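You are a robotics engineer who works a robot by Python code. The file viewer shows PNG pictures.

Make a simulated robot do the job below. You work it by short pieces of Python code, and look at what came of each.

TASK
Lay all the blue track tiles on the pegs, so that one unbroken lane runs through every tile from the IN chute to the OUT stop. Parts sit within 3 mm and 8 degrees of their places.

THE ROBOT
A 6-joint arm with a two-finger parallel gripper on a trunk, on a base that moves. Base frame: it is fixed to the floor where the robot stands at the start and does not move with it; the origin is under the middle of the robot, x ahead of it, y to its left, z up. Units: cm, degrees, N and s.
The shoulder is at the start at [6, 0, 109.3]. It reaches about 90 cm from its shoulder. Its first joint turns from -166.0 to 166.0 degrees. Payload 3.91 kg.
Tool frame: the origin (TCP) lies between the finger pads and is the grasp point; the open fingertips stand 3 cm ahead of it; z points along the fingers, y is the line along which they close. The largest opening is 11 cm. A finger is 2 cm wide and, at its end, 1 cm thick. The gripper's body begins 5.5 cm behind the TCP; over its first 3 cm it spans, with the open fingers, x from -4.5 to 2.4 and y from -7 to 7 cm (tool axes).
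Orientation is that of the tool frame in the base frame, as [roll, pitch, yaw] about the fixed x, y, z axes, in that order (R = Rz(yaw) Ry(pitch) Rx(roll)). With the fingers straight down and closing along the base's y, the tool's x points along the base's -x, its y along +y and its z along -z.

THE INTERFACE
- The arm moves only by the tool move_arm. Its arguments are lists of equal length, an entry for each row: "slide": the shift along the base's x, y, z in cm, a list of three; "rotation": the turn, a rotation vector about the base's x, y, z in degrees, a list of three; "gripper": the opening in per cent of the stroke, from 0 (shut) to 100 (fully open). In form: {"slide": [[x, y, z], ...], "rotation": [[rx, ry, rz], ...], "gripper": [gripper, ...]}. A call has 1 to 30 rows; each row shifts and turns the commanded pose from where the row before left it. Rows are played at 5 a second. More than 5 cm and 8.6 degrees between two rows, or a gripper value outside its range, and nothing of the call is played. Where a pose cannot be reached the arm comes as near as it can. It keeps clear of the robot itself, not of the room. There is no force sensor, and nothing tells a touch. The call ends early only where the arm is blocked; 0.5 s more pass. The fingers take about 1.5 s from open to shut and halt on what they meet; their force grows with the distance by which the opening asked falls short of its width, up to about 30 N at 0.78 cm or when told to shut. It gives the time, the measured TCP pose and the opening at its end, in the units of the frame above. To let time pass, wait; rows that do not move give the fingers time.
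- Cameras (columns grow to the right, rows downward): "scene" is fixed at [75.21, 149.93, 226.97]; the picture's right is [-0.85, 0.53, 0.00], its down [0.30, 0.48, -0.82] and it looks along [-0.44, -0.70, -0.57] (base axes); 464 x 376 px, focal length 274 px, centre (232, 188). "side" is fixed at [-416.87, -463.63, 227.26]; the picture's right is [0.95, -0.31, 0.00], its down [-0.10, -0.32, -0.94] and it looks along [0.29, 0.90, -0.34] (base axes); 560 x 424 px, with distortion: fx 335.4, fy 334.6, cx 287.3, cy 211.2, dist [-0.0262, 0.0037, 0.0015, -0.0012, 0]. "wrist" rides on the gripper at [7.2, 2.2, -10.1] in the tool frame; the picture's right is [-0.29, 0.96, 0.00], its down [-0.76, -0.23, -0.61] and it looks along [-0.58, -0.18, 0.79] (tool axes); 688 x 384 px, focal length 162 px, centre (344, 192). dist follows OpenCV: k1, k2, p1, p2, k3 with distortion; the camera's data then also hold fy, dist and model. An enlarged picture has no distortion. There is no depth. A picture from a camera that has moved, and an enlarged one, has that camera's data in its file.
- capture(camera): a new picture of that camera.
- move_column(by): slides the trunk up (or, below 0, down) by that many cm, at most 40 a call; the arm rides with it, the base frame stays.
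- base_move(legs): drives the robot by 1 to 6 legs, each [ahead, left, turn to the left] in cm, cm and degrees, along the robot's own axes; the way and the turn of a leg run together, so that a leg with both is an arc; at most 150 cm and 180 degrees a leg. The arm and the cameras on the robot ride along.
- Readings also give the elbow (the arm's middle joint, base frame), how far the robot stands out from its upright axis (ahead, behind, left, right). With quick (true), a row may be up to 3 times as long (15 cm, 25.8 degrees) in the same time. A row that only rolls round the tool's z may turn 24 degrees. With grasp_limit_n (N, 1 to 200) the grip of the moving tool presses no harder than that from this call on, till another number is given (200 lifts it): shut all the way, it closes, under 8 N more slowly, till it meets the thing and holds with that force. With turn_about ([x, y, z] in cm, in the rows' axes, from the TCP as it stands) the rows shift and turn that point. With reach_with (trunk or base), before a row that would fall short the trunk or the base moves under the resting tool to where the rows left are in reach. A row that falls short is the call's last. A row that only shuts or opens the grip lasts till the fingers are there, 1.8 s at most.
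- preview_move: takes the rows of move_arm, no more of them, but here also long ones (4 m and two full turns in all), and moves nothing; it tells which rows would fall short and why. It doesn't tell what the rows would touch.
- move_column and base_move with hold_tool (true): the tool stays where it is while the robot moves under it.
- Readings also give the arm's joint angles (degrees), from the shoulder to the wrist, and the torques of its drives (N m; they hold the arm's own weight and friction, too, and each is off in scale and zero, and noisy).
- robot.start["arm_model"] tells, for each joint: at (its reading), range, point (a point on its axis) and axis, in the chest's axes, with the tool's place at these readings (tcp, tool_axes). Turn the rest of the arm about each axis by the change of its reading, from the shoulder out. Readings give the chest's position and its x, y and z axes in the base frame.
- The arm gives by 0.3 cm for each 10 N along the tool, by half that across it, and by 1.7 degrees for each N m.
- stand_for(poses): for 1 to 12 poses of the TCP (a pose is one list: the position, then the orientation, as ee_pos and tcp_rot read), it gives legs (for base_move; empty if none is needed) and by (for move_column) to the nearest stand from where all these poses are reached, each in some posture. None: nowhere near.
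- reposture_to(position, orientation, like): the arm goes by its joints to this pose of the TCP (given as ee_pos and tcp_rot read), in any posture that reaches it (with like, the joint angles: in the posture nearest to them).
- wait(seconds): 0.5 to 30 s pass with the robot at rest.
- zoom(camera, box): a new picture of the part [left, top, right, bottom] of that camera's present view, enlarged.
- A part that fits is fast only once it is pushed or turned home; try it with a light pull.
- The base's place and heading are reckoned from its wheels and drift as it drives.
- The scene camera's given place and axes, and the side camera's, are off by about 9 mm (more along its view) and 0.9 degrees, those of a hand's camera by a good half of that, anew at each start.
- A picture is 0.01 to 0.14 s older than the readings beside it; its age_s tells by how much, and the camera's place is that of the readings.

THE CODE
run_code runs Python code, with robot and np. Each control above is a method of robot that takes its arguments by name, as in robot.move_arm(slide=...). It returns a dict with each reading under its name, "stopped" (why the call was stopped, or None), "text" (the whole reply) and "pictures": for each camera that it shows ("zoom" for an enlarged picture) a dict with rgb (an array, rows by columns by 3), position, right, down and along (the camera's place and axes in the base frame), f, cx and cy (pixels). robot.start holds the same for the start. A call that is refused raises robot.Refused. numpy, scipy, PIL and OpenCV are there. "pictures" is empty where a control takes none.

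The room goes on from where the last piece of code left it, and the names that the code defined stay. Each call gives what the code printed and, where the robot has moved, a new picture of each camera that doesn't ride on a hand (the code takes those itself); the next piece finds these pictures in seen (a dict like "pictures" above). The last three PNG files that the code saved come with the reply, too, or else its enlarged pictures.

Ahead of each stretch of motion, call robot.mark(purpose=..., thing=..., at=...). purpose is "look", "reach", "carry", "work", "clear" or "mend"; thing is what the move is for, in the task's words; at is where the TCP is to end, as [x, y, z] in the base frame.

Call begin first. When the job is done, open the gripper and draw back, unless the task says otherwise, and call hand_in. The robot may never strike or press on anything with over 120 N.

Request:
begin()

```text
The code runs in /workdir/runs/start0.
clock: 0.0
ee_pos: [-7.55, -38.4, 112.89]
tcp_rot: [180.0, 0.1, -179.9]
width: 10.99
joint angles: [109.3, 18.7, 0.0, 85.6, 0.0, 75.7, -109.2]
joint torques: [0.05, -10.33, 0.5, -6.19, -0.01, -0.01, 0.16]
elbow: [3.24, -8.31, 144.91]
trunk travel left (down, up): [-53.3, 5.7]
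robot x, y, heading: [0.26, 0.12, 0.1]
stands out: [29.6, 29.6, 29.6, 45.4]
chest position: [-0.08, -0.03, 109.35]
chest axes: [[1.0, 0.0, 0.0005], [0.0, 1.0, 0.0003], [-0.0005, -0.0003, 1.0]]
at 0 s; pictures: scene, side
```

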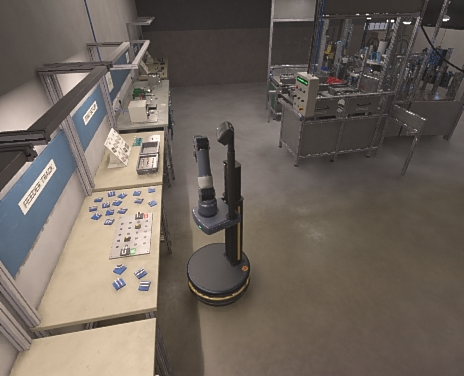

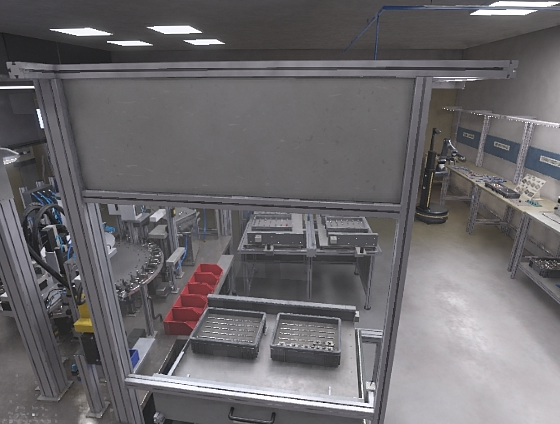

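```python
from PIL import Image
import cv2, json
print({k:v for k,v in robot.start.items() if k not in('pictures','text')})
def sv(p,n):
    Image.fromarray(np.asarray(p['rgb']).astype(np.uint8)).save(n)
z=robot.zoom(camera='scene',box=[70,170,190,310])
print({k:(v if k!='rgb' else v.shape) for k,v in z['pictures']['zoom'].items()})
Z0=z['pictures']['zoom']; sv(Z0,'z0.png')
z=robot.zoom(camera='scene',box=[95,200,170,270]); Z1=z['pictures']['zoom']; sv(Z1,'z1.png')
w=robot.capture(camera='wrist'); sv(w['pictures']['wrist'],'w0.png')
```

```text
{'stopped': None, 'clock': 0.0, 'ee_pos': [-7.55, -38.4, 112.89], 'tcp_rot': [180.0, 0.1, -179.9], 'width': 10.99, 'joint angles': [109.3, 18.7, 0.0, 85.6, 0.0, 75.7, -109.2], 'joint torques': [0.05, -10.33, 0.5, -6.19, -0.01, -0.01, 0.16], 'elbow': [3.24, -8.31, 144.91], 'trunk travel left (down, up)': [-53.3, 5.7], 'robot x, y, heading': [0.26, 0.12, 0.1], 'stands out': [29.6, 29.6, 29.6, 45.4], 'chest position': [-0.08, -0.03, 109.35], 'chest axes': [[1.0, 0.0, 0.0005], [0.0, 1.0, 0.0003], [-0.0005, -0.0003, 1.0]], 'arm_model': {'at': [109.28, 18.7, 0.0, 85.61, -0.02, 75.7, -109.23], 'range': [[-164.0, 164.0], [-84.0, 118.0], [0.0, 0.0], [2.0, 152.0], [-164.0, 164.0], [-115.0, 115.0], [-172.0, 172.0]], 'point': [[6.05, 0.03, -16.55], [6.06, 0.04, 0.01], [4.91, -3.27, 10.36], [3.16, -8.29, 35.46], [-0.03, -17.42, 29.9], [-7.35, -38.32, 24.26], [-7.35, -38.32, 17.26]], 'axis': [[-0.0005, -0.0003, -1.0], [0.9439, -0.3302, -0.0004], [0.0, 0.0, 0.0], [0.9439, -0.3302, -0.0004], [-0.3201, -0.9147, -0.2467], [0.9439, -0.3302, -0.0007], [-0.0007, 0.0, -1.0]], 'slides': [False, False, False, False, False, False, False], 'tcp': [-7.36, -38.32, 3.76], 'tool_axes': [[-1.0, 0.0008, 0.0007], [0.0008, 1.0, 0.0], [-0.0007, 0.0, -1.0]]}}
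{'position': array([ 75.21, 149.93, 226.97]), 'right': array([-0.8493,  0.5279,  0.    ]), 'down': array([ 0.2987,  0.4806, -0.8245]), 'along': array([-0.4352, -0.7003, -0.5658]), 'f': 735.9, 'cx': 505.9, 'cy': 48.3, 'age_s': 0.09, 'rgb': (376, 464, 3)}
at 0 s; pictures: z0.png, z1.png, w0.png
```

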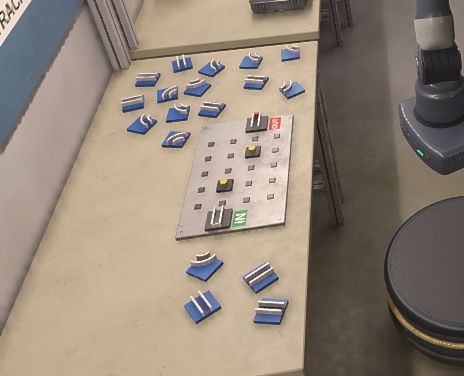

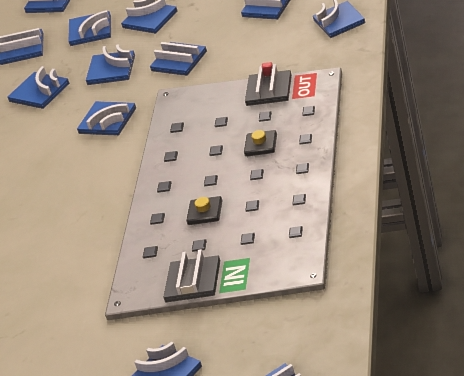

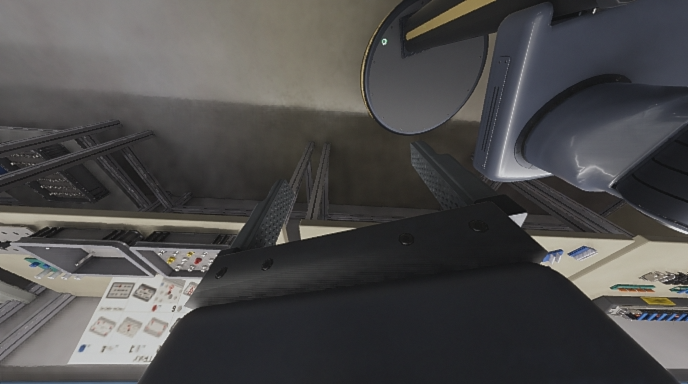

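```python
def zm(cam,box,name,scale=2):
    p=robot.zoom(camera=cam,box=box)['pictures']['zoom']
    im=Image.fromarray(np.asarray(p['rgb']).astype(np.uint8))
    if scale!=1: im=im.resize((im.width*scale,im.height*scale),Image.LANCZOS)
    im.save(name); return p
ZA=zm('scene',[86,178,163,240],'za.png')
ZB=zm('scene',[95,240,172,302],'zb.png')
ZC=zm('scene',[95,202,172,264],'zc.png')
```

```text
at 0 s; pictures: za.png, zb.png, zc.png
```

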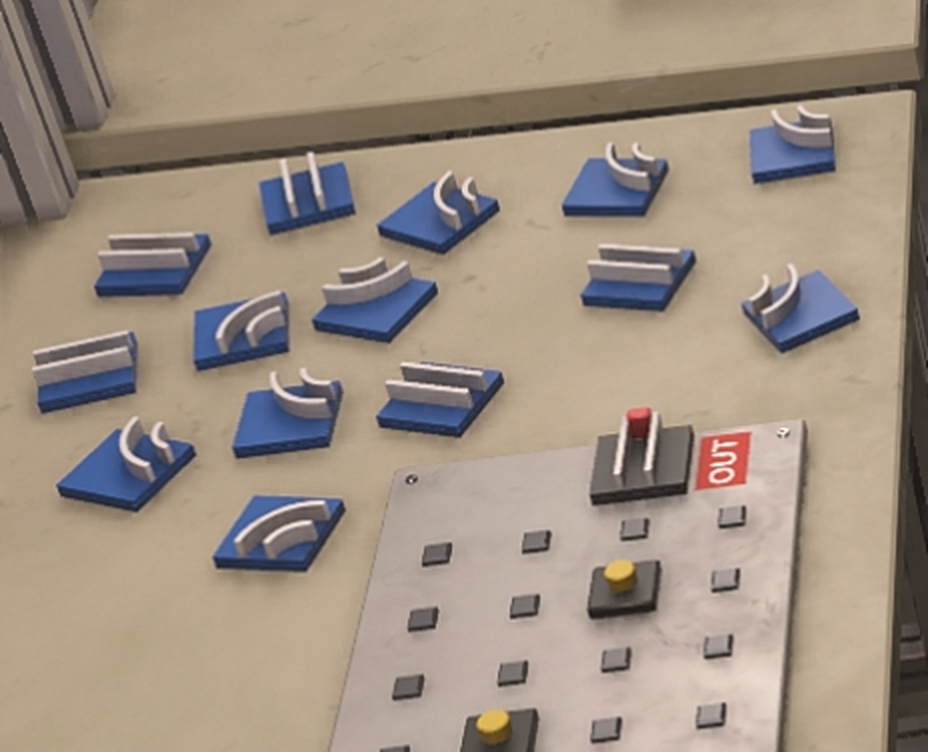

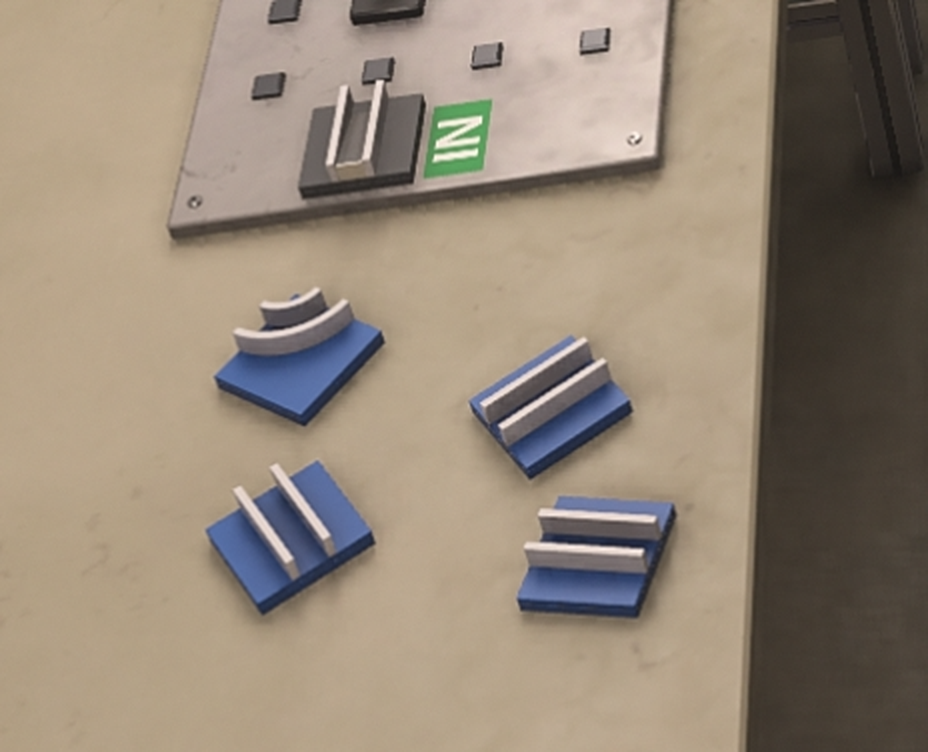

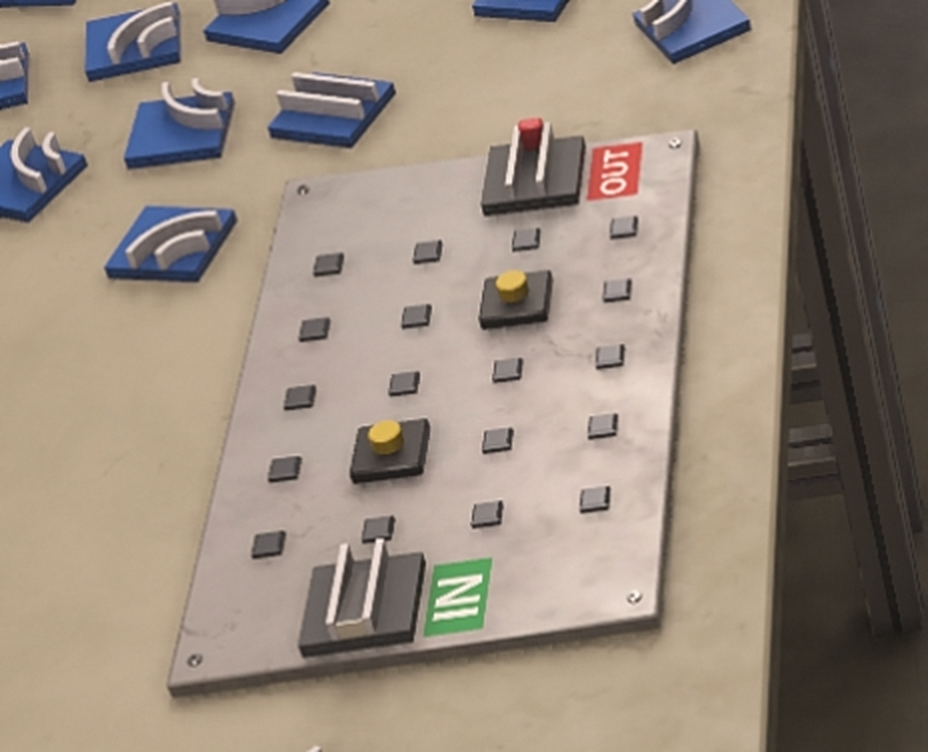

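```python
S1=zm('side',[455,150,548,220],'s1.png')
S2=zm('side',[410,100,560,240],'s2.png')
ZD=zm('scene',[0,60,260,340],'zd.png')
print({k:(v if k!='rgb' else v.shape) for k,v in S1.items()})
```

```text
{'position': array([-416.87, -463.63,  227.26]), 'right': array([ 0.952, -0.306,  0.   ]), 'down': array([-0.1041, -0.324 , -0.9403]), 'along': array([ 0.2877,  0.8952, -0.3403]), 'f': 1942.2, 'cx': -979.5, 'cy': 366.3, 'age_s': 0.097, 'rgb': (420, 560, 3)}
at 0 s; pictures: s1.png, s2.png, zd.png
```

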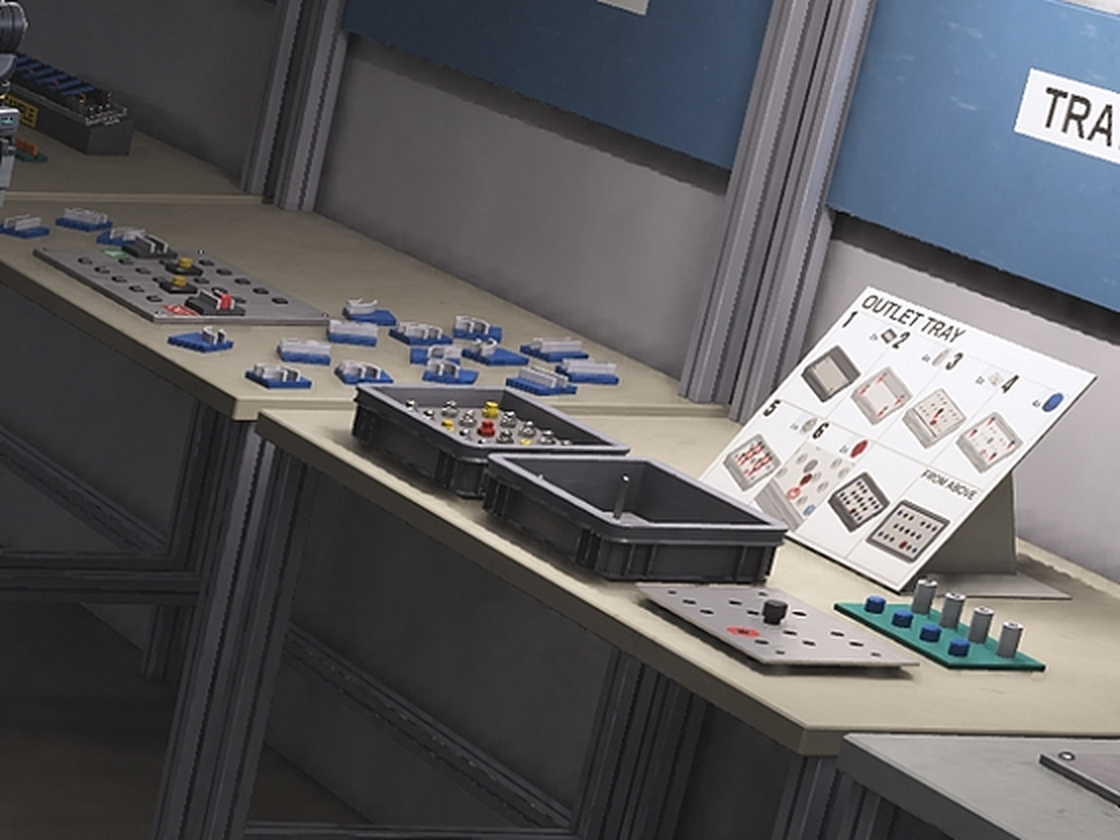

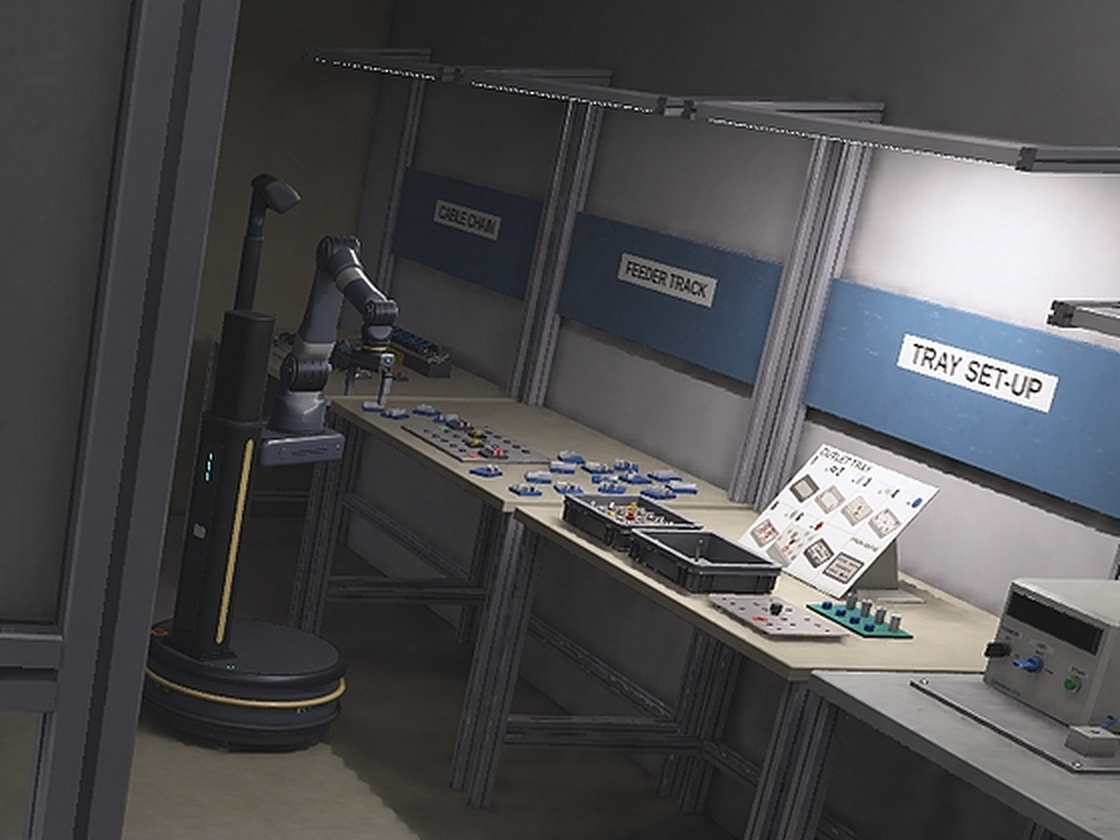

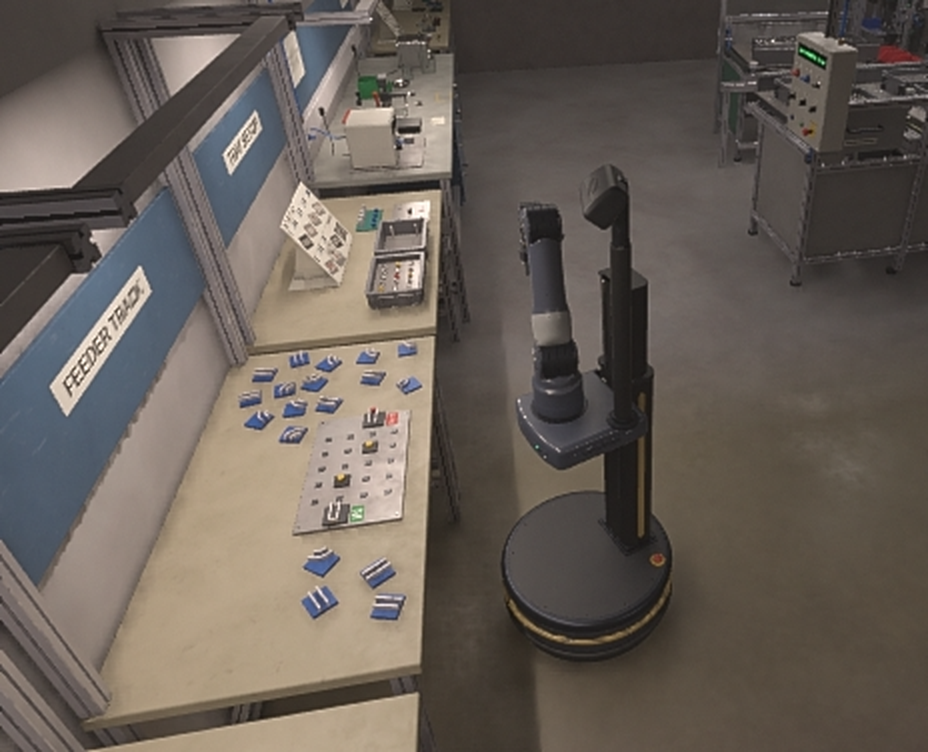

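```python
def ray(p,u,v,s=1):
    # u,v in image scaled by s (pixel-edge coordinates)
    u=u/s; v=v/s
    d=np.array(p['along'])+np.array(p['right'])*(u-p['cx'])/p['f']+np.array(p['down'])*(v-p['cy'])/p['f']
    return np.array(p['position'],float),d/np.linalg.norm(d)
def onz(p,u,v,z,s=1):
    o,d=ray(p,u,v,s); return o+d*(z-o[2])/d[2]
def tri(rs):
    A=np.zeros((3,3));b=np.zeros(3)
    for o,d in rs:
        M=np.eye(3)-np.outer(d,d);A+=M;b+=M@o
    x=np.linalg.solve(A,b)
    return x,[np.linalg.norm(np.cross(x-o,d)) for o,d in rs]
def proj(p,X):
    X=np.asarray(X,float)-np.array(p['position'])
    z=X@np.array(p['along'])
    return np.stack([p['cx']+p['f']*(X@np.array(p['right']))/z,p['cy']+p['f']*(X@np.array(p['down']))/z],-1)
prs={'yel_in':((385,432),(185,262)),'yel_out':((511,280),(180,279)),'red':((530,124),(226,296)),'c_out_near':((695,131),(157,318)),'c_in_near':((660,617),(35,250)),'c_out_far':((288,181),(330,317))}
for k,(a,b) in prs.items():
    print(k,tri([ray(ZC,*a,2),ray(S1,*b,2)]))
print(tri([ray(ZA,912,90,2),ray(S1,235,403,2)]))
for z in (80,85,90):
  print(z,[np.round(onz(ZC,*a,z,2),1) for a in [(268,541),(595,496),(624,225),(328,262)]])
```

```text
yel_in (array([67.32132903, -9.82803183, 91.33029341]), [np.float64(4.3701950546532995), np.float64(4.370195054653319)])
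yel_out (array([ 57.3347864 , -18.79456943,  91.48003967]), [np.float64(4.327510747417351), np.float64(4.327510747417359)])
red (array([ 52.05801193, -32.27768074,  92.25417357]), [np.float64(4.339173550123014), np.float64(4.339173550122985)])
c_out_near (array([ 42.59373341, -29.60300976,  89.25499713]), [np.float64(4.396430536333956), np.float64(4.396430536333965)])
c_in_near (array([58.39552977, 10.87435861, 89.65412746]), [np.float64(4.691031385241171), np.float64(4.691031385241207)])
c_out_far (array([ 66.2537119 , -38.31245934,  89.40750269]), [np.float64(4.037849829999222), np.float64(4.037849829999245)])
(array([ 21.74077066, -65.27940951,  87.53564337]), [np.float64(3.6873731734465762), np.float64(3.6873731734465593)])
80 [array([ 72.1, -12.1,  80. ]), array([54.4, -5.4, 80. ]), array([ 45.2, -28.9,  80. ]), array([ 62.9, -35.6,  80. ])]
85 [array([72.3, -6.6, 85. ]), array([55.1, -0.1, 85. ]), array([ 46.2, -22.9,  85. ]), array([ 63.4, -29.3,  85. ])]
90 [array([72.4, -1.1, 90. ]), array([55.8,  5.2, 90. ]), array([ 47.2, -16.8,  90. ]), array([ 63.8, -23. ,  90. ])]
at 0 s; pictures: none, as the robot has not moved
```

```python
W1=zm('wrist',[510,215,630,285],'w1.png',1)
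W2=zm('wrist',[230,190,350,260],'w2.png',1)
print({k:(v if k!='rgb' else v.shape) for k,v in W1.items()})
print({k:(v if k!='rgb' else v.shape) for k,v in w['pictures']['wrist'].items()})
print({k:v for k,v in w.items() if k!='pictures'})
```

```text
{'position': array([-14.82, -36.12, 123.  ]), 'right': array([ 2.910e-01,  9.567e-01, -3.000e-04]), 'down': array([ 0.7597, -0.2308,  0.6078]), 'along': array([ 0.5815, -0.1771, -0.794 ]), 'f': 891.6, 'cx': -895.8, 'cy': -126.2, 'age_s': 0.074, 'rgb': (384, 688, 3)}
{'position': array([-14.82, -36.12, 123.  ]), 'right': array([ 2.910e-01,  9.567e-01, -3.000e-04]), 'down': array([ 0.7597, -0.2308,  0.6078]), 'along': array([ 0.5815, -0.1771, -0.794 ]), 'f': 162.5, 'cx': 344.0, 'cy': 192.0, 'age_s': 0.074, 'rgb': (384, 688, 3)}
{'stopped': None, 'text': 'taken', 'taken': ''}
at 0 s; pictures: w1.png, w2.png
```

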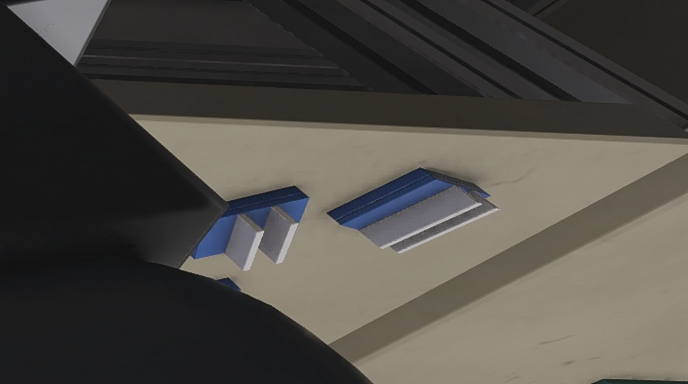

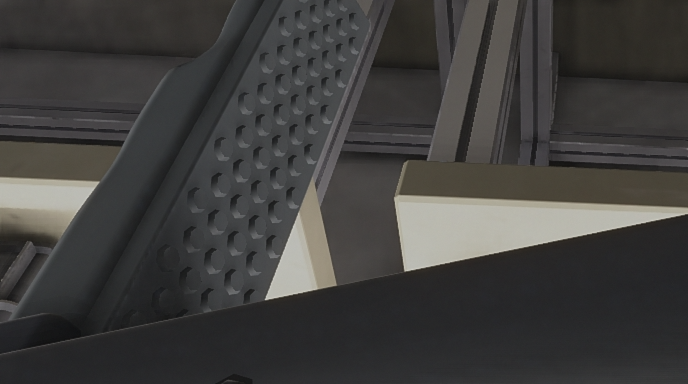

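```python
print(tri([ray(ZA,913,91,2),ray(W2,397,200)]))
print(tri([ray(ZD,421,665,2),ray(W1,690,143)]))
# tile corner, near straight tile
print(tri([ray(ZB,676,504,2),ray(W1,422,175)]))
print(tri([ray(ZB,559,497,2),ray(W1,330,217)]))
print(tri([ray(ZB,631,402,2),ray(W1,308,197)]))
```

```text
(array([ 20.06477497, -61.51735789,  87.32999292]), [np.float64(0.6391082249541886), np.float64(0.6391082249541746)])
(array([64.89902077, 52.35006578, 85.76681257]), [np.float64(0.8381044127070054), np.float64(0.8381044127070095)])
(array([62.03789376, 34.91566188, 86.8205275 ]), [np.float64(0.6530145908893373), np.float64(0.6530145908893378)])
(array([66.73522815, 31.55655004, 86.7943411 ]), [np.float64(0.4397869354446568), np.float64(0.43978693544466396)])
(array([62.01394604, 27.96967106, 87.23983007]), [np.float64(0.6194980804160356), np.float64(0.6194980804160352)])
at 0 s; pictures: none, as the robot has not moved
```

```python
def topview(p,z,x0,x1,y0,y1,res=10):
    # image: up=+x, left=+y
    xs=np.arange(x1,x0,-1/res); ys=np.arange(y1,y0,-1/res)
    X,Y=np.meshgrid(xs,ys,indexing='ij')
    P=np.stack([X,Y,np.full_like(X,z)],-1)
    uv=proj(p,P)-0.5
    return cv2.remap(np.asarray(p['rgb']).astype(np.uint8),uv[...,0].astype(np.float32),uv[...,1].astype(np.float32),cv2.INTER_CUBIC)
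ims=[topview(p,87.2,15,95,-85,55,9) for p in (Z0,ZA,ZB,ZC)]
o=ims[0].copy()
for im in ims[1:]:
    m=cv2.erode((im.sum(-1)>0).astype(np.uint8),np.ones((5,5)))>0; o[m]=im[m]
Image.fromarray(o).save('top.png')
for a in [(268,541),(595,496),(624,225),(328,262)]: print(np.round(onz(ZC,*a,87.5,2),1))
far=[(308,193),(153,262),(87,370),(440,394),(638,274),(438,211),(615,183),(792,147),(800,306),(375,298),(241,328),(288,413),(126,465),(280,528)]
for a in far: print(np.round(onz(ZA,*a,87.2,2),1))
for a in [(300,355),(551,402),(290,532),(597,552)]: print(np.round(onz(ZB,*a,87.2,2),1))
```

```text
[72.3 -3.8 87.5]
[55.4  2.5 87.5]
[ 46.7 -19.8  87.5]
[ 63.6 -26.2  87.5]
[ 61.9 -71.   87.2]
[ 73.  -68.1  87.2]
[ 79.1 -57.6  87.2]
[ 59.5 -42.4  87.2]
[ 44.4 -48.7  87.2]
[ 54.4 -63.8  87.2]
[ 42.6 -60.5  87.2]
[ 30.2 -58.2  87.2]
[ 35.9 -39.1  87.2]
[ 60.7 -55.6  87.2]
[ 69.3 -57.   87.2]
[ 68.5 -45.7  87.2]
[ 78.6 -45.8  87.2]
[ 71.4 -34.1  87.2]
[75.4 16.5 87.2]
[65.1 26.4 87.2]
[78.4 27.3 87.2]
[65.8 36.5 87.2]
at 0 s; pictures: top.png
```

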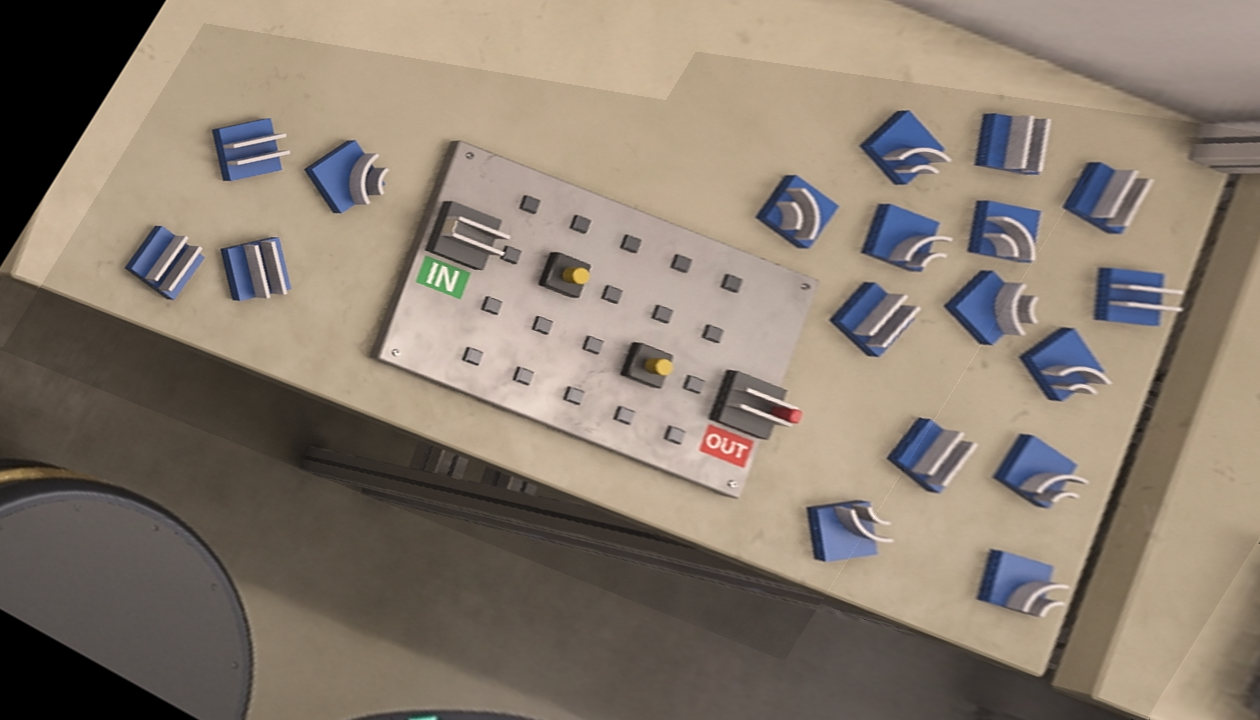

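```python
ZE=zm('scene',[175,180,265,253],'ze.png')
W3=zm('wrist',[400,0,688,220],'w3.png',2)
S3=zm('side',[425,160,518,230],'s3.png')
```

```text
at 0 s; pictures: ze.png, w3.png, s3.png
```

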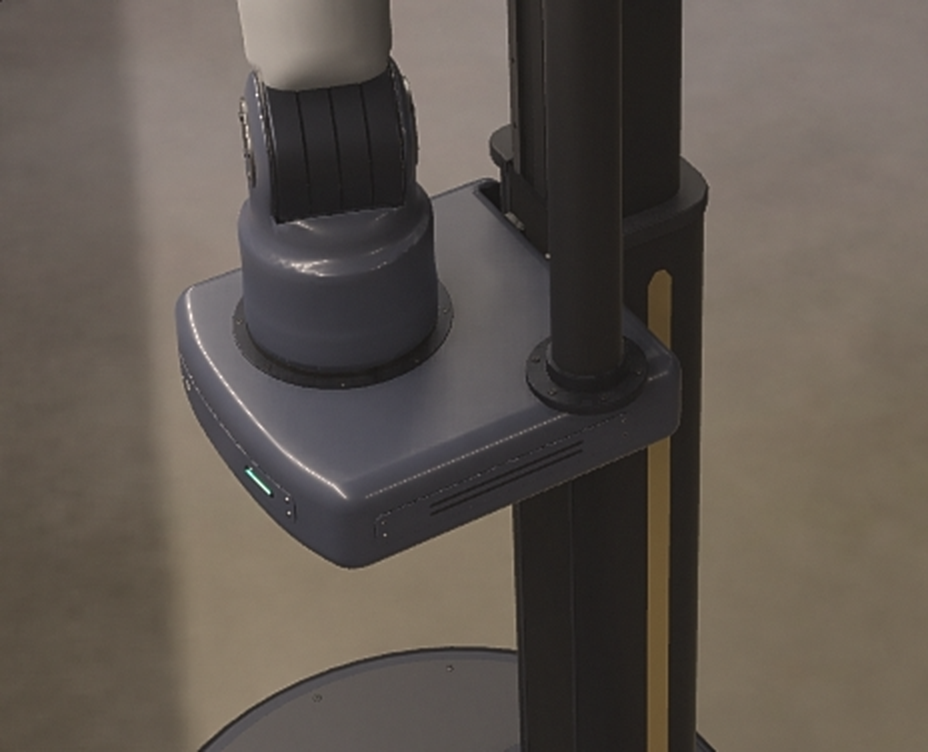

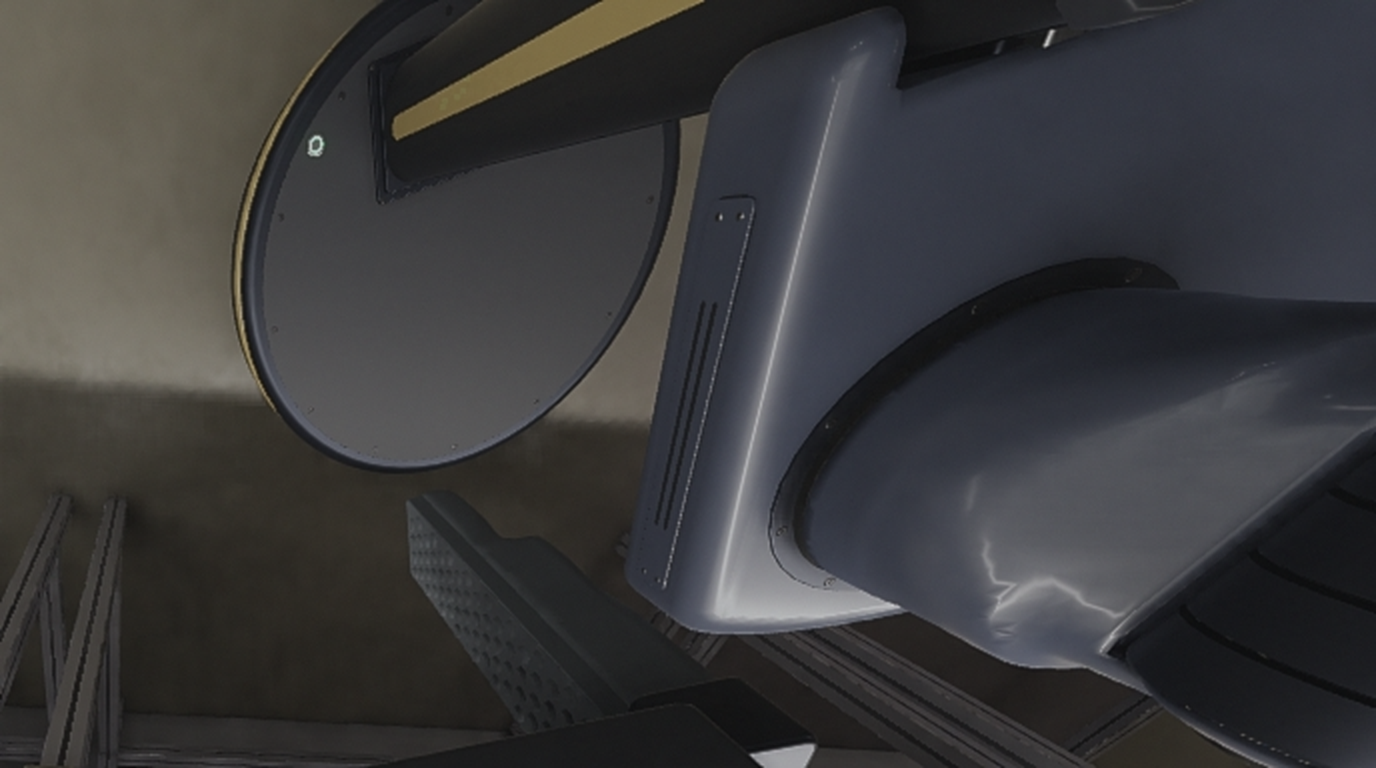

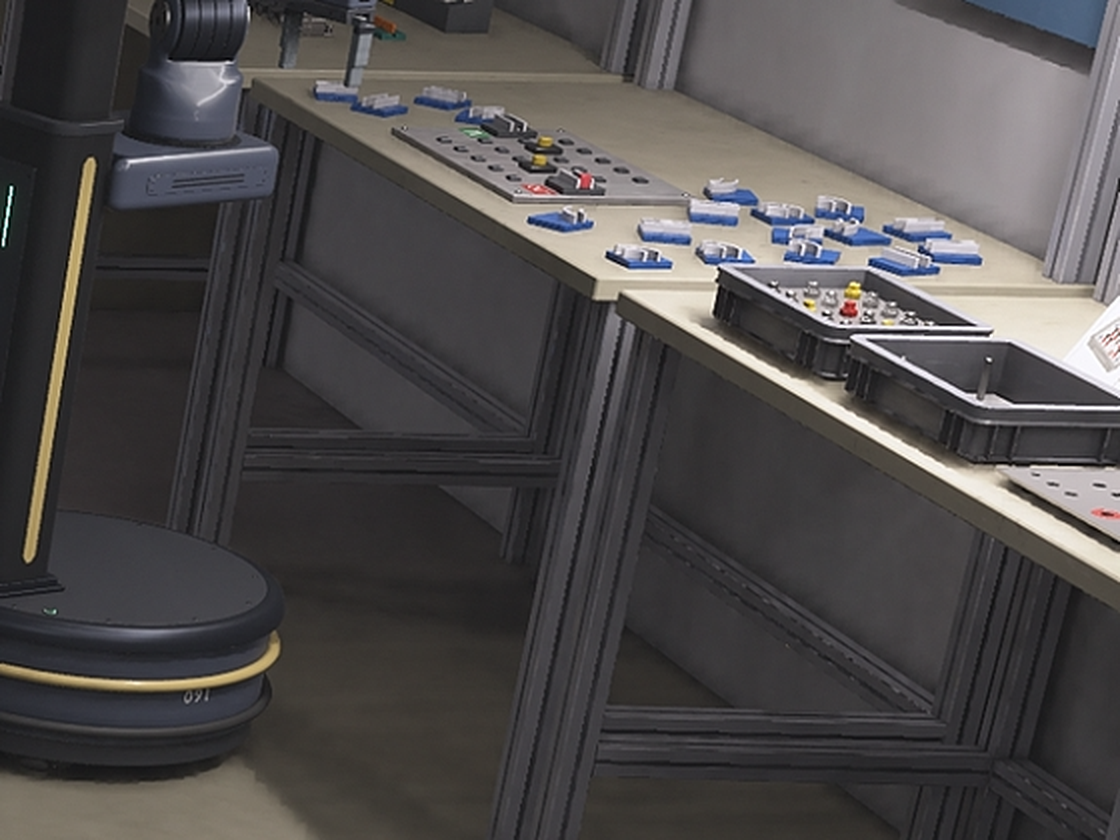

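```python
for a in [(345,386),(232,325),(454,315),(343,497),(178,300),(225,415),(680,365),(487,180)]: print(a,np.round(onz(ZE,*a,92.8,2),1))
for a in [(715,620),(800,628),(845,60),(770,525)]: print(a,np.round(onz(W3,*a,92.8,2),1))
print(tri([ray(ZE,355,568,2),ray(S3,275,195,2)]))
print(robot.stand_for(poses=[[79.1,-57.6,91,180,0,180],[73,-68,91,180,0,180],[62,-71,91,180,0,180],[72,-4,91,180,0,180]]))
print(robot.stand_for(poses=[[78.4,27.3,91,180,0,180],[65.8,36.5,91,180,0,180],[30,-58,91,180,0,180],[72,-4,91,180,0,180]]))
r=robot.preview_move(slide=[[30,0,0],[30,20,-10],[18,18.4,-12],[2,0,0],[2,0,0],[1,0,0],[1,0,0],[1,0,0]],rotation=[[0,0,0]]*8,gripper=[100]*8); print(r)
```

```text
(345, 386) [ 7.5  7.7 92.8]
(232, 325) [11.5 -3.  92.8]
(454, 315) [-3.2  4.8 92.8]
(343, 497) [13.2 18.  92.8]
(178, 300) [13.6 -7.8 92.8]
(225, 415) [16.3  5.9 92.8]
(680, 365) [-14.4  18.5  92.8]
(487, 180) [-13.9  -8.7  92.8]
(715, 620) [13.4 -9.3 92.8]
(800, 628) [15.6 -4.  92.8]
(845, 60) [-12.6 -11.1  92.8]
(770, 525) [ 7.2 -8.  92.8]
(array([19.45808432,  4.13309692, 83.14869207]), [np.float64(13.063776228243901), np.float64(13.063776228243857)])
{'stopped': None, 'text': 'legs: [[37.5, -30.0, 0.0]]\nby: -20.0', 'legs': [[37.5, -30.0, 0.0]], 'by': -20.0, 'pictures': {}}
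{'stopped': None, 'text': 'legs: [[22.5, 0.0, 0.0], [0.0, 0.0, -15.0]]\nby: 0.0', 'legs': [[22.5, 0.0, 0.0], [0.0, 0.0, -15.0]], 'by': 0.0, 'pictures': {}}
{'stopped': None, 'text': 'would fall short: row 7, 8 (row 7: joint 3 at its end (1 is at the shoulder); short by 0.7 cm and 0.0 degrees; no clear posture reaches the last pose from here; it does with the base 10.0 cm ahead and 0.0 to the left; it does with the tool turned by [21.0, -21.0, 0.0] degrees about the base axes; with reach_with the robot looks for a place from which the rows are in reach)', 'would fall short': 'row 7, 8 (row 7: joint 3 at its end (1 is at the shoulder); short by 0.7 cm and 0.0 degrees; no clear posture reaches the last pose from here; it does with the base 10.0 cm ahead and 0.0 to the left; it does with the tool turned by [21.0, -21.0, 0.0] degrees about the base axes; with reach_with the robot looks for a place from which the rows are in reach)', 'pictures': {}}
at 0 s; pictures: scene, side
```

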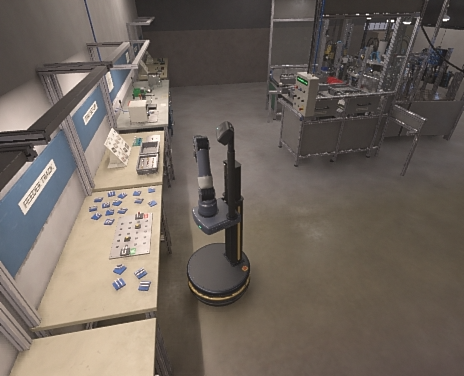

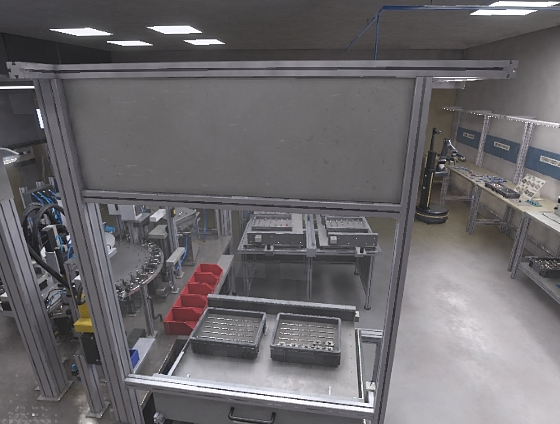

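```python
from scipy.spatial.transform import Rotation as Rot
robot.mark(purpose='reach',thing='straight blue track tile',at=[66.5,25.5,90.5])
last=robot.base_move(legs=[[16.9,3.7,-21.5]])
print(last['text'])
```

```text
clock: 1.8
ee_pos: [-3.51, -32.51, 112.94]
tcp_rot: [179.9, 0.1, 158.4]
width: 10.99
joint angles: [109.3, 18.7, 0.0, 85.6, 0.0, 75.7, -109.3]
joint torques: [-0.03, -10.52, -0.08, -6.51, 0.0, -0.03, 0.2]
elbow: [17.42, -8.39, 144.54]
trunk travel left (down, up): [-53.3, 5.7]
robot x, y, heading: [17.69, 0.81, -21.6]
stands out: [29.6, 29.6, 29.6, 45.4]
chest position: [17.46, 0.43, 109.21]
chest axes: [[0.93, -0.3675, 0.0005], [0.3675, 0.93, 0.0003], [-0.0006, -0.0001, 1.0]]
at 2 s; pictures: scene, side
```

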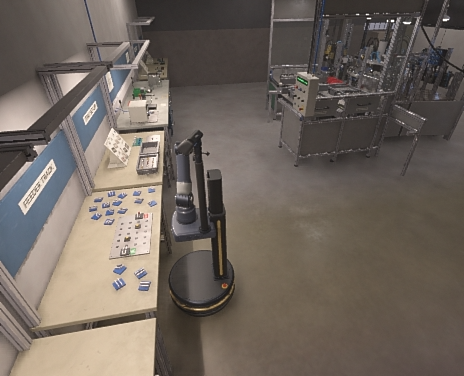

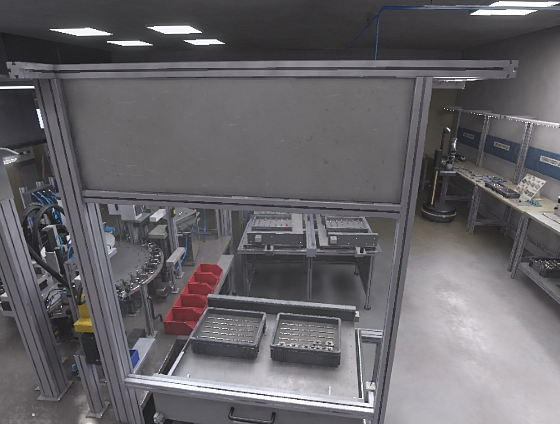

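```python
from scipy.interpolate import CubicSpline
import pickle
def wrap(a): return (a+180)%360-180
def Rof(r): return Rot.from_euler('xyz',r,degrees=True).as_matrix()
def Rdown(yaw): return Rof([180,0,yaw])
TH=np.radians(-21.5); EU=np.array([np.cos(TH),np.sin(TH)]); EV=np.array([-np.sin(TH),np.cos(TH)])
def uv2(u,v,z): return np.r_[u*EU+v*EV,z]
CMD={'p':np.array(last['ee_pos'],float),'yaw':158.4,'g':100.0}
def bez(pts,rad):
    # polyline with rounded corners -> dense points
    pts=[np.array(p,float) for p in pts]; out=[pts[0]]
    for i in range(1,len(pts)-1):
        a,b,c=pts[i-1],pts[i],pts[i+1]
        la,lc=np.linalg.norm(a-b),np.linalg.norm(c-b)
        r=rad[i-1] if hasattr(rad,'__len__') else rad
        ra,rc=(r if hasattr(r,'__len__') else (r,r))
        p0=b+(a-b)/la*min(ra,la*(1 if i==1 else .5)); p2=b+(c-b)/lc*min(rc,lc*(1 if i==len(pts)-2 else .5))
        for t in np.linspace(0,1,30): out.append((1-t)**2*p0+2*t*(1-t)*b+t*t*p2)
    out.append(pts[-1]); out=np.array(out)
    s=np.r_[0,np.cumsum(np.linalg.norm(np.diff(out,axis=0),axis=1))]
    ss=np.linspace(0,s[-1],600)
    return np.stack([np.interp(ss,s,out[:,k]) for k in range(3)],1),ss
def plan(pts,yaw=None,g=None,rad=6,vmax=4.4,wmax=8.0,s0=0,s1=0,v0=1.2,v1=0.9,acc=1.0,gs0=None):
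    # s0/s1: path length at the start/end without turning
    P,s=bez([CMD['p']]+list(pts),rad); L=s[-1]
    y0=CMD['yaw']; y1=y0 if yaw is None else yaw
    g0=CMD['g']; g1=g0 if g is None else g
    f=np.clip((s-s0)/max(L-s0-s1,1e-6),0,1); f=0.6*f+0.4*f*f*(3-2*f)
    Y=y0+(y1-y0)*f
    gs=s0 if gs0 is None else gs0
    G=g0+(g1-g0)*np.clip((s-gs)/max((L-gs)*0.7,1e-6),0,1)
    ds=np.diff(s); sm=(s[1:]+s[:-1])/2
    v=np.minimum(vmax,np.minimum(np.sqrt(v0**2+2*acc*sm),np.sqrt(v1**2+2*acc*(L-sm))))
    dt=np.maximum(ds/v,np.abs(np.diff(Y))/wmax); T=np.r_[0,np.cumsum(dt)]
    n=max(1,int(np.ceil(T[-1]))); tt=np.linspace(0,T[-1],n+1)
    Pn=np.stack([np.interp(tt,T,P[:,k]) for k in range(3)],1)
    return Pn,np.interp(tt,T,Y),np.interp(tt,T,G)
LOG=[]
def play(Pn,Yn,Gn,**kw):
    global last
    sl=np.diff(Pn,axis=0); ro=np.diff(Yn); n=len(sl)
    k=int(np.ceil(n/30)); idx=np.array_split(np.arange(n),k)
    for I in idx:
        last=robot.move_arm(slide=sl[I].tolist(),rotation=[[0,0,float(a)] for a in ro[I]],gripper=[float(np.clip(a,0,100)) for a in Gn[1:][I]],**kw)
        CMD.update(p=Pn[I[-1]+1].copy(),yaw=float(Yn[I[-1]+1]),g=float(Gn[I[-1]+1]))
        LOG.append({k:v for k,v in last.items() if k not in('pictures','text')})
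        if last['stopped']: 
            print(last['text']); raise RuntimeError('stopped: %s'%last['stopped'])
    print('n',n,'t',last['clock'],'cmd',np.round(CMD['p'],2),round(wrap(CMD['yaw']),1),'meas',last['ee_pos'],last['tcp_rot'],'w',last['width'],'q',last['joint angles'])
def prev(Pn,Yn,Gn):
    sl=np.diff(Pn,axis=0); ro=np.diff(Yn)
    return robot.preview_move(slide=sl.tolist(),rotation=[[0,0,float(a)] for a in ro],gripper=[float(a) for a in Gn[1:]])['text']
pl=plan([[20,-48,111],uv2(57,-19,108)],yaw=158.4,g=75,rad=25)
print(len(pl[0]),prev(*pl))
play(*pl)
print(last['text']); print(last['pictures'].keys())
w=robot.capture(camera='wrist')['pictures']['wrist']; Image.fromarray(w['rgb']).resize((1376,768),Image.LANCZOS).save('w0.png')
```

```text
16 every row is in reach
n 15 t 5.3 cmd [ 46.07 -38.57 108.  ] 158.4 meas [46.25, -38.44, 108.0] [-179.9, 0.0, 158.2] w 8.27 q [36.3, 25.6, 0.0, 85.6, 0.0, 68.7, -36.0]
clock: 5.3
ee_pos: [46.25, -38.44, 108.0]
tcp_rot: [-179.9, 0.0, 158.2]
width: 8.27
joint angles: [36.3, 25.6, 0.0, 85.6, 0.0, 68.7, -36.0]
joint torques: [-0.05, -11.53, 0.69, -5.65, 0.08, -0.16, 0.14]
elbow: [30.06, -13.04, 143.17]
joints allow a turn about the tool's z of: [200.0, -130.0]
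trunk travel left (down, up): [-53.3, 5.7]
robot x, y, heading: [17.69, 0.82, -21.5]
stands out: [46.3, 29.6, 29.6, 31.3]
chest position: [17.52, 0.4, 109.28]
chest axes: [[0.9301, -0.3672, -0.0004], [0.3672, 0.9301, 0.0001], [0.0004, -0.0003, 1.0]]
dict_keys([])
at 5 s; pictures: scene, side, w0.png
```

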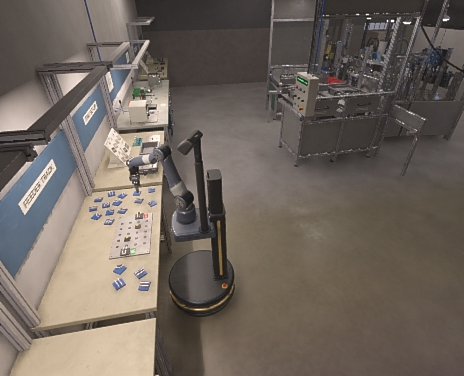

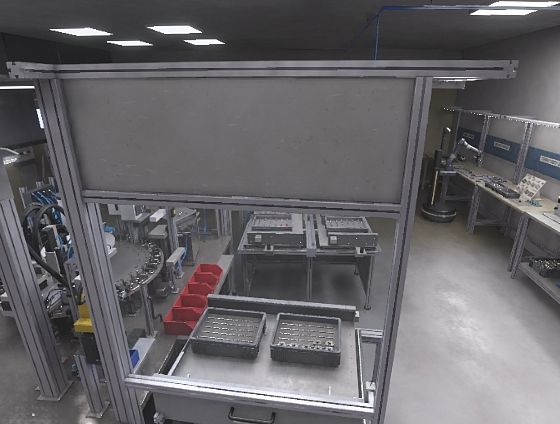

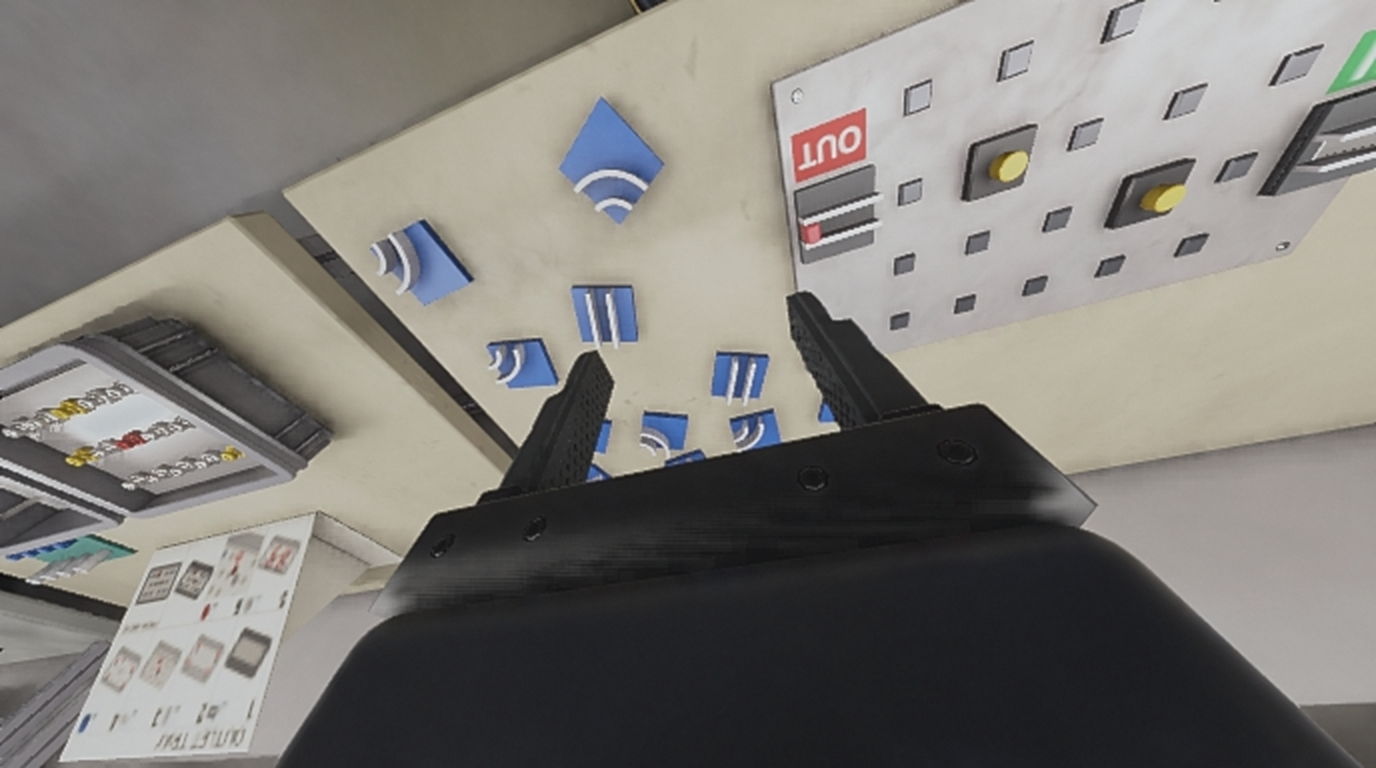

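```python
import time
SN=[]
def snap(name,x0=0,y0=0,nx=4,ny=3,k=4,save=True):
    bw,bh=688//k,384//k
    big=np.zeros((ny*384,nx*688,3),np.uint8); meta=[]
    for j in range(ny):
        for i in range(nx):
            p=robot.zoom(camera='wrist',box=[x0+i*bw,y0+j*bh,x0+(i+1)*bw,y0+(j+1)*bh])['pictures']['zoom']
            big[j*384:(j+1)*384,i*688:(i+1)*688]=p['rgb']; meta.append((p['f'],p['cx']+i*688,p['cy']+j*384))
    q=dict(p); q['rgb']=big; m=np.array(meta); q['f'],q['cx'],q['cy']=m.mean(0); q['spread']=m.std(0)
    q.update(name=name,ee=np.array(last['ee_pos']),rot=np.array(last['tcp_rot']),w=last['width'],q=last['joint angles'],cmd=dict(CMD))
    SN.append(q)
    if save: Image.fromarray(big).save(name+'.png')
    return q
t=time.time(); A0=snap('a0'); print(time.time()-t,{k:v for k,v in A0.items() if k!='rgb'})
```

```text
7.4528727531433105 {'position': array([ 40.2 , -33.66, 118.07]), 'right': array([ 0.6232,  0.782 , -0.0012]), 'down': array([ 0.6215, -0.4943,  0.6078]), 'along': array([ 0.4747, -0.3796, -0.7941]), 'f': np.float64(650.1999999999999), 'cx': np.float64(1376.0), 'cy': np.float64(768.0), 'age_s': 0.089, 'spread': array([1.13686838e-13, 0.00000000e+00, 0.00000000e+00]), 'name': 'a0', 'ee': array([ 46.25, -38.44, 108.  ]), 'rot': array([-179.9,    0. ,  158.2]), 'w': 8.27, 'q': [36.3, 25.6, 0.0, 85.6, 0.0, 68.7, -36.0], 'cmd': {'p': array([ 46.07027807, -38.56850371, 108.        ]), 'yaw': 158.4, 'g': 75.0}}
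at 5 s; pictures: none, as the robot has not moved
```

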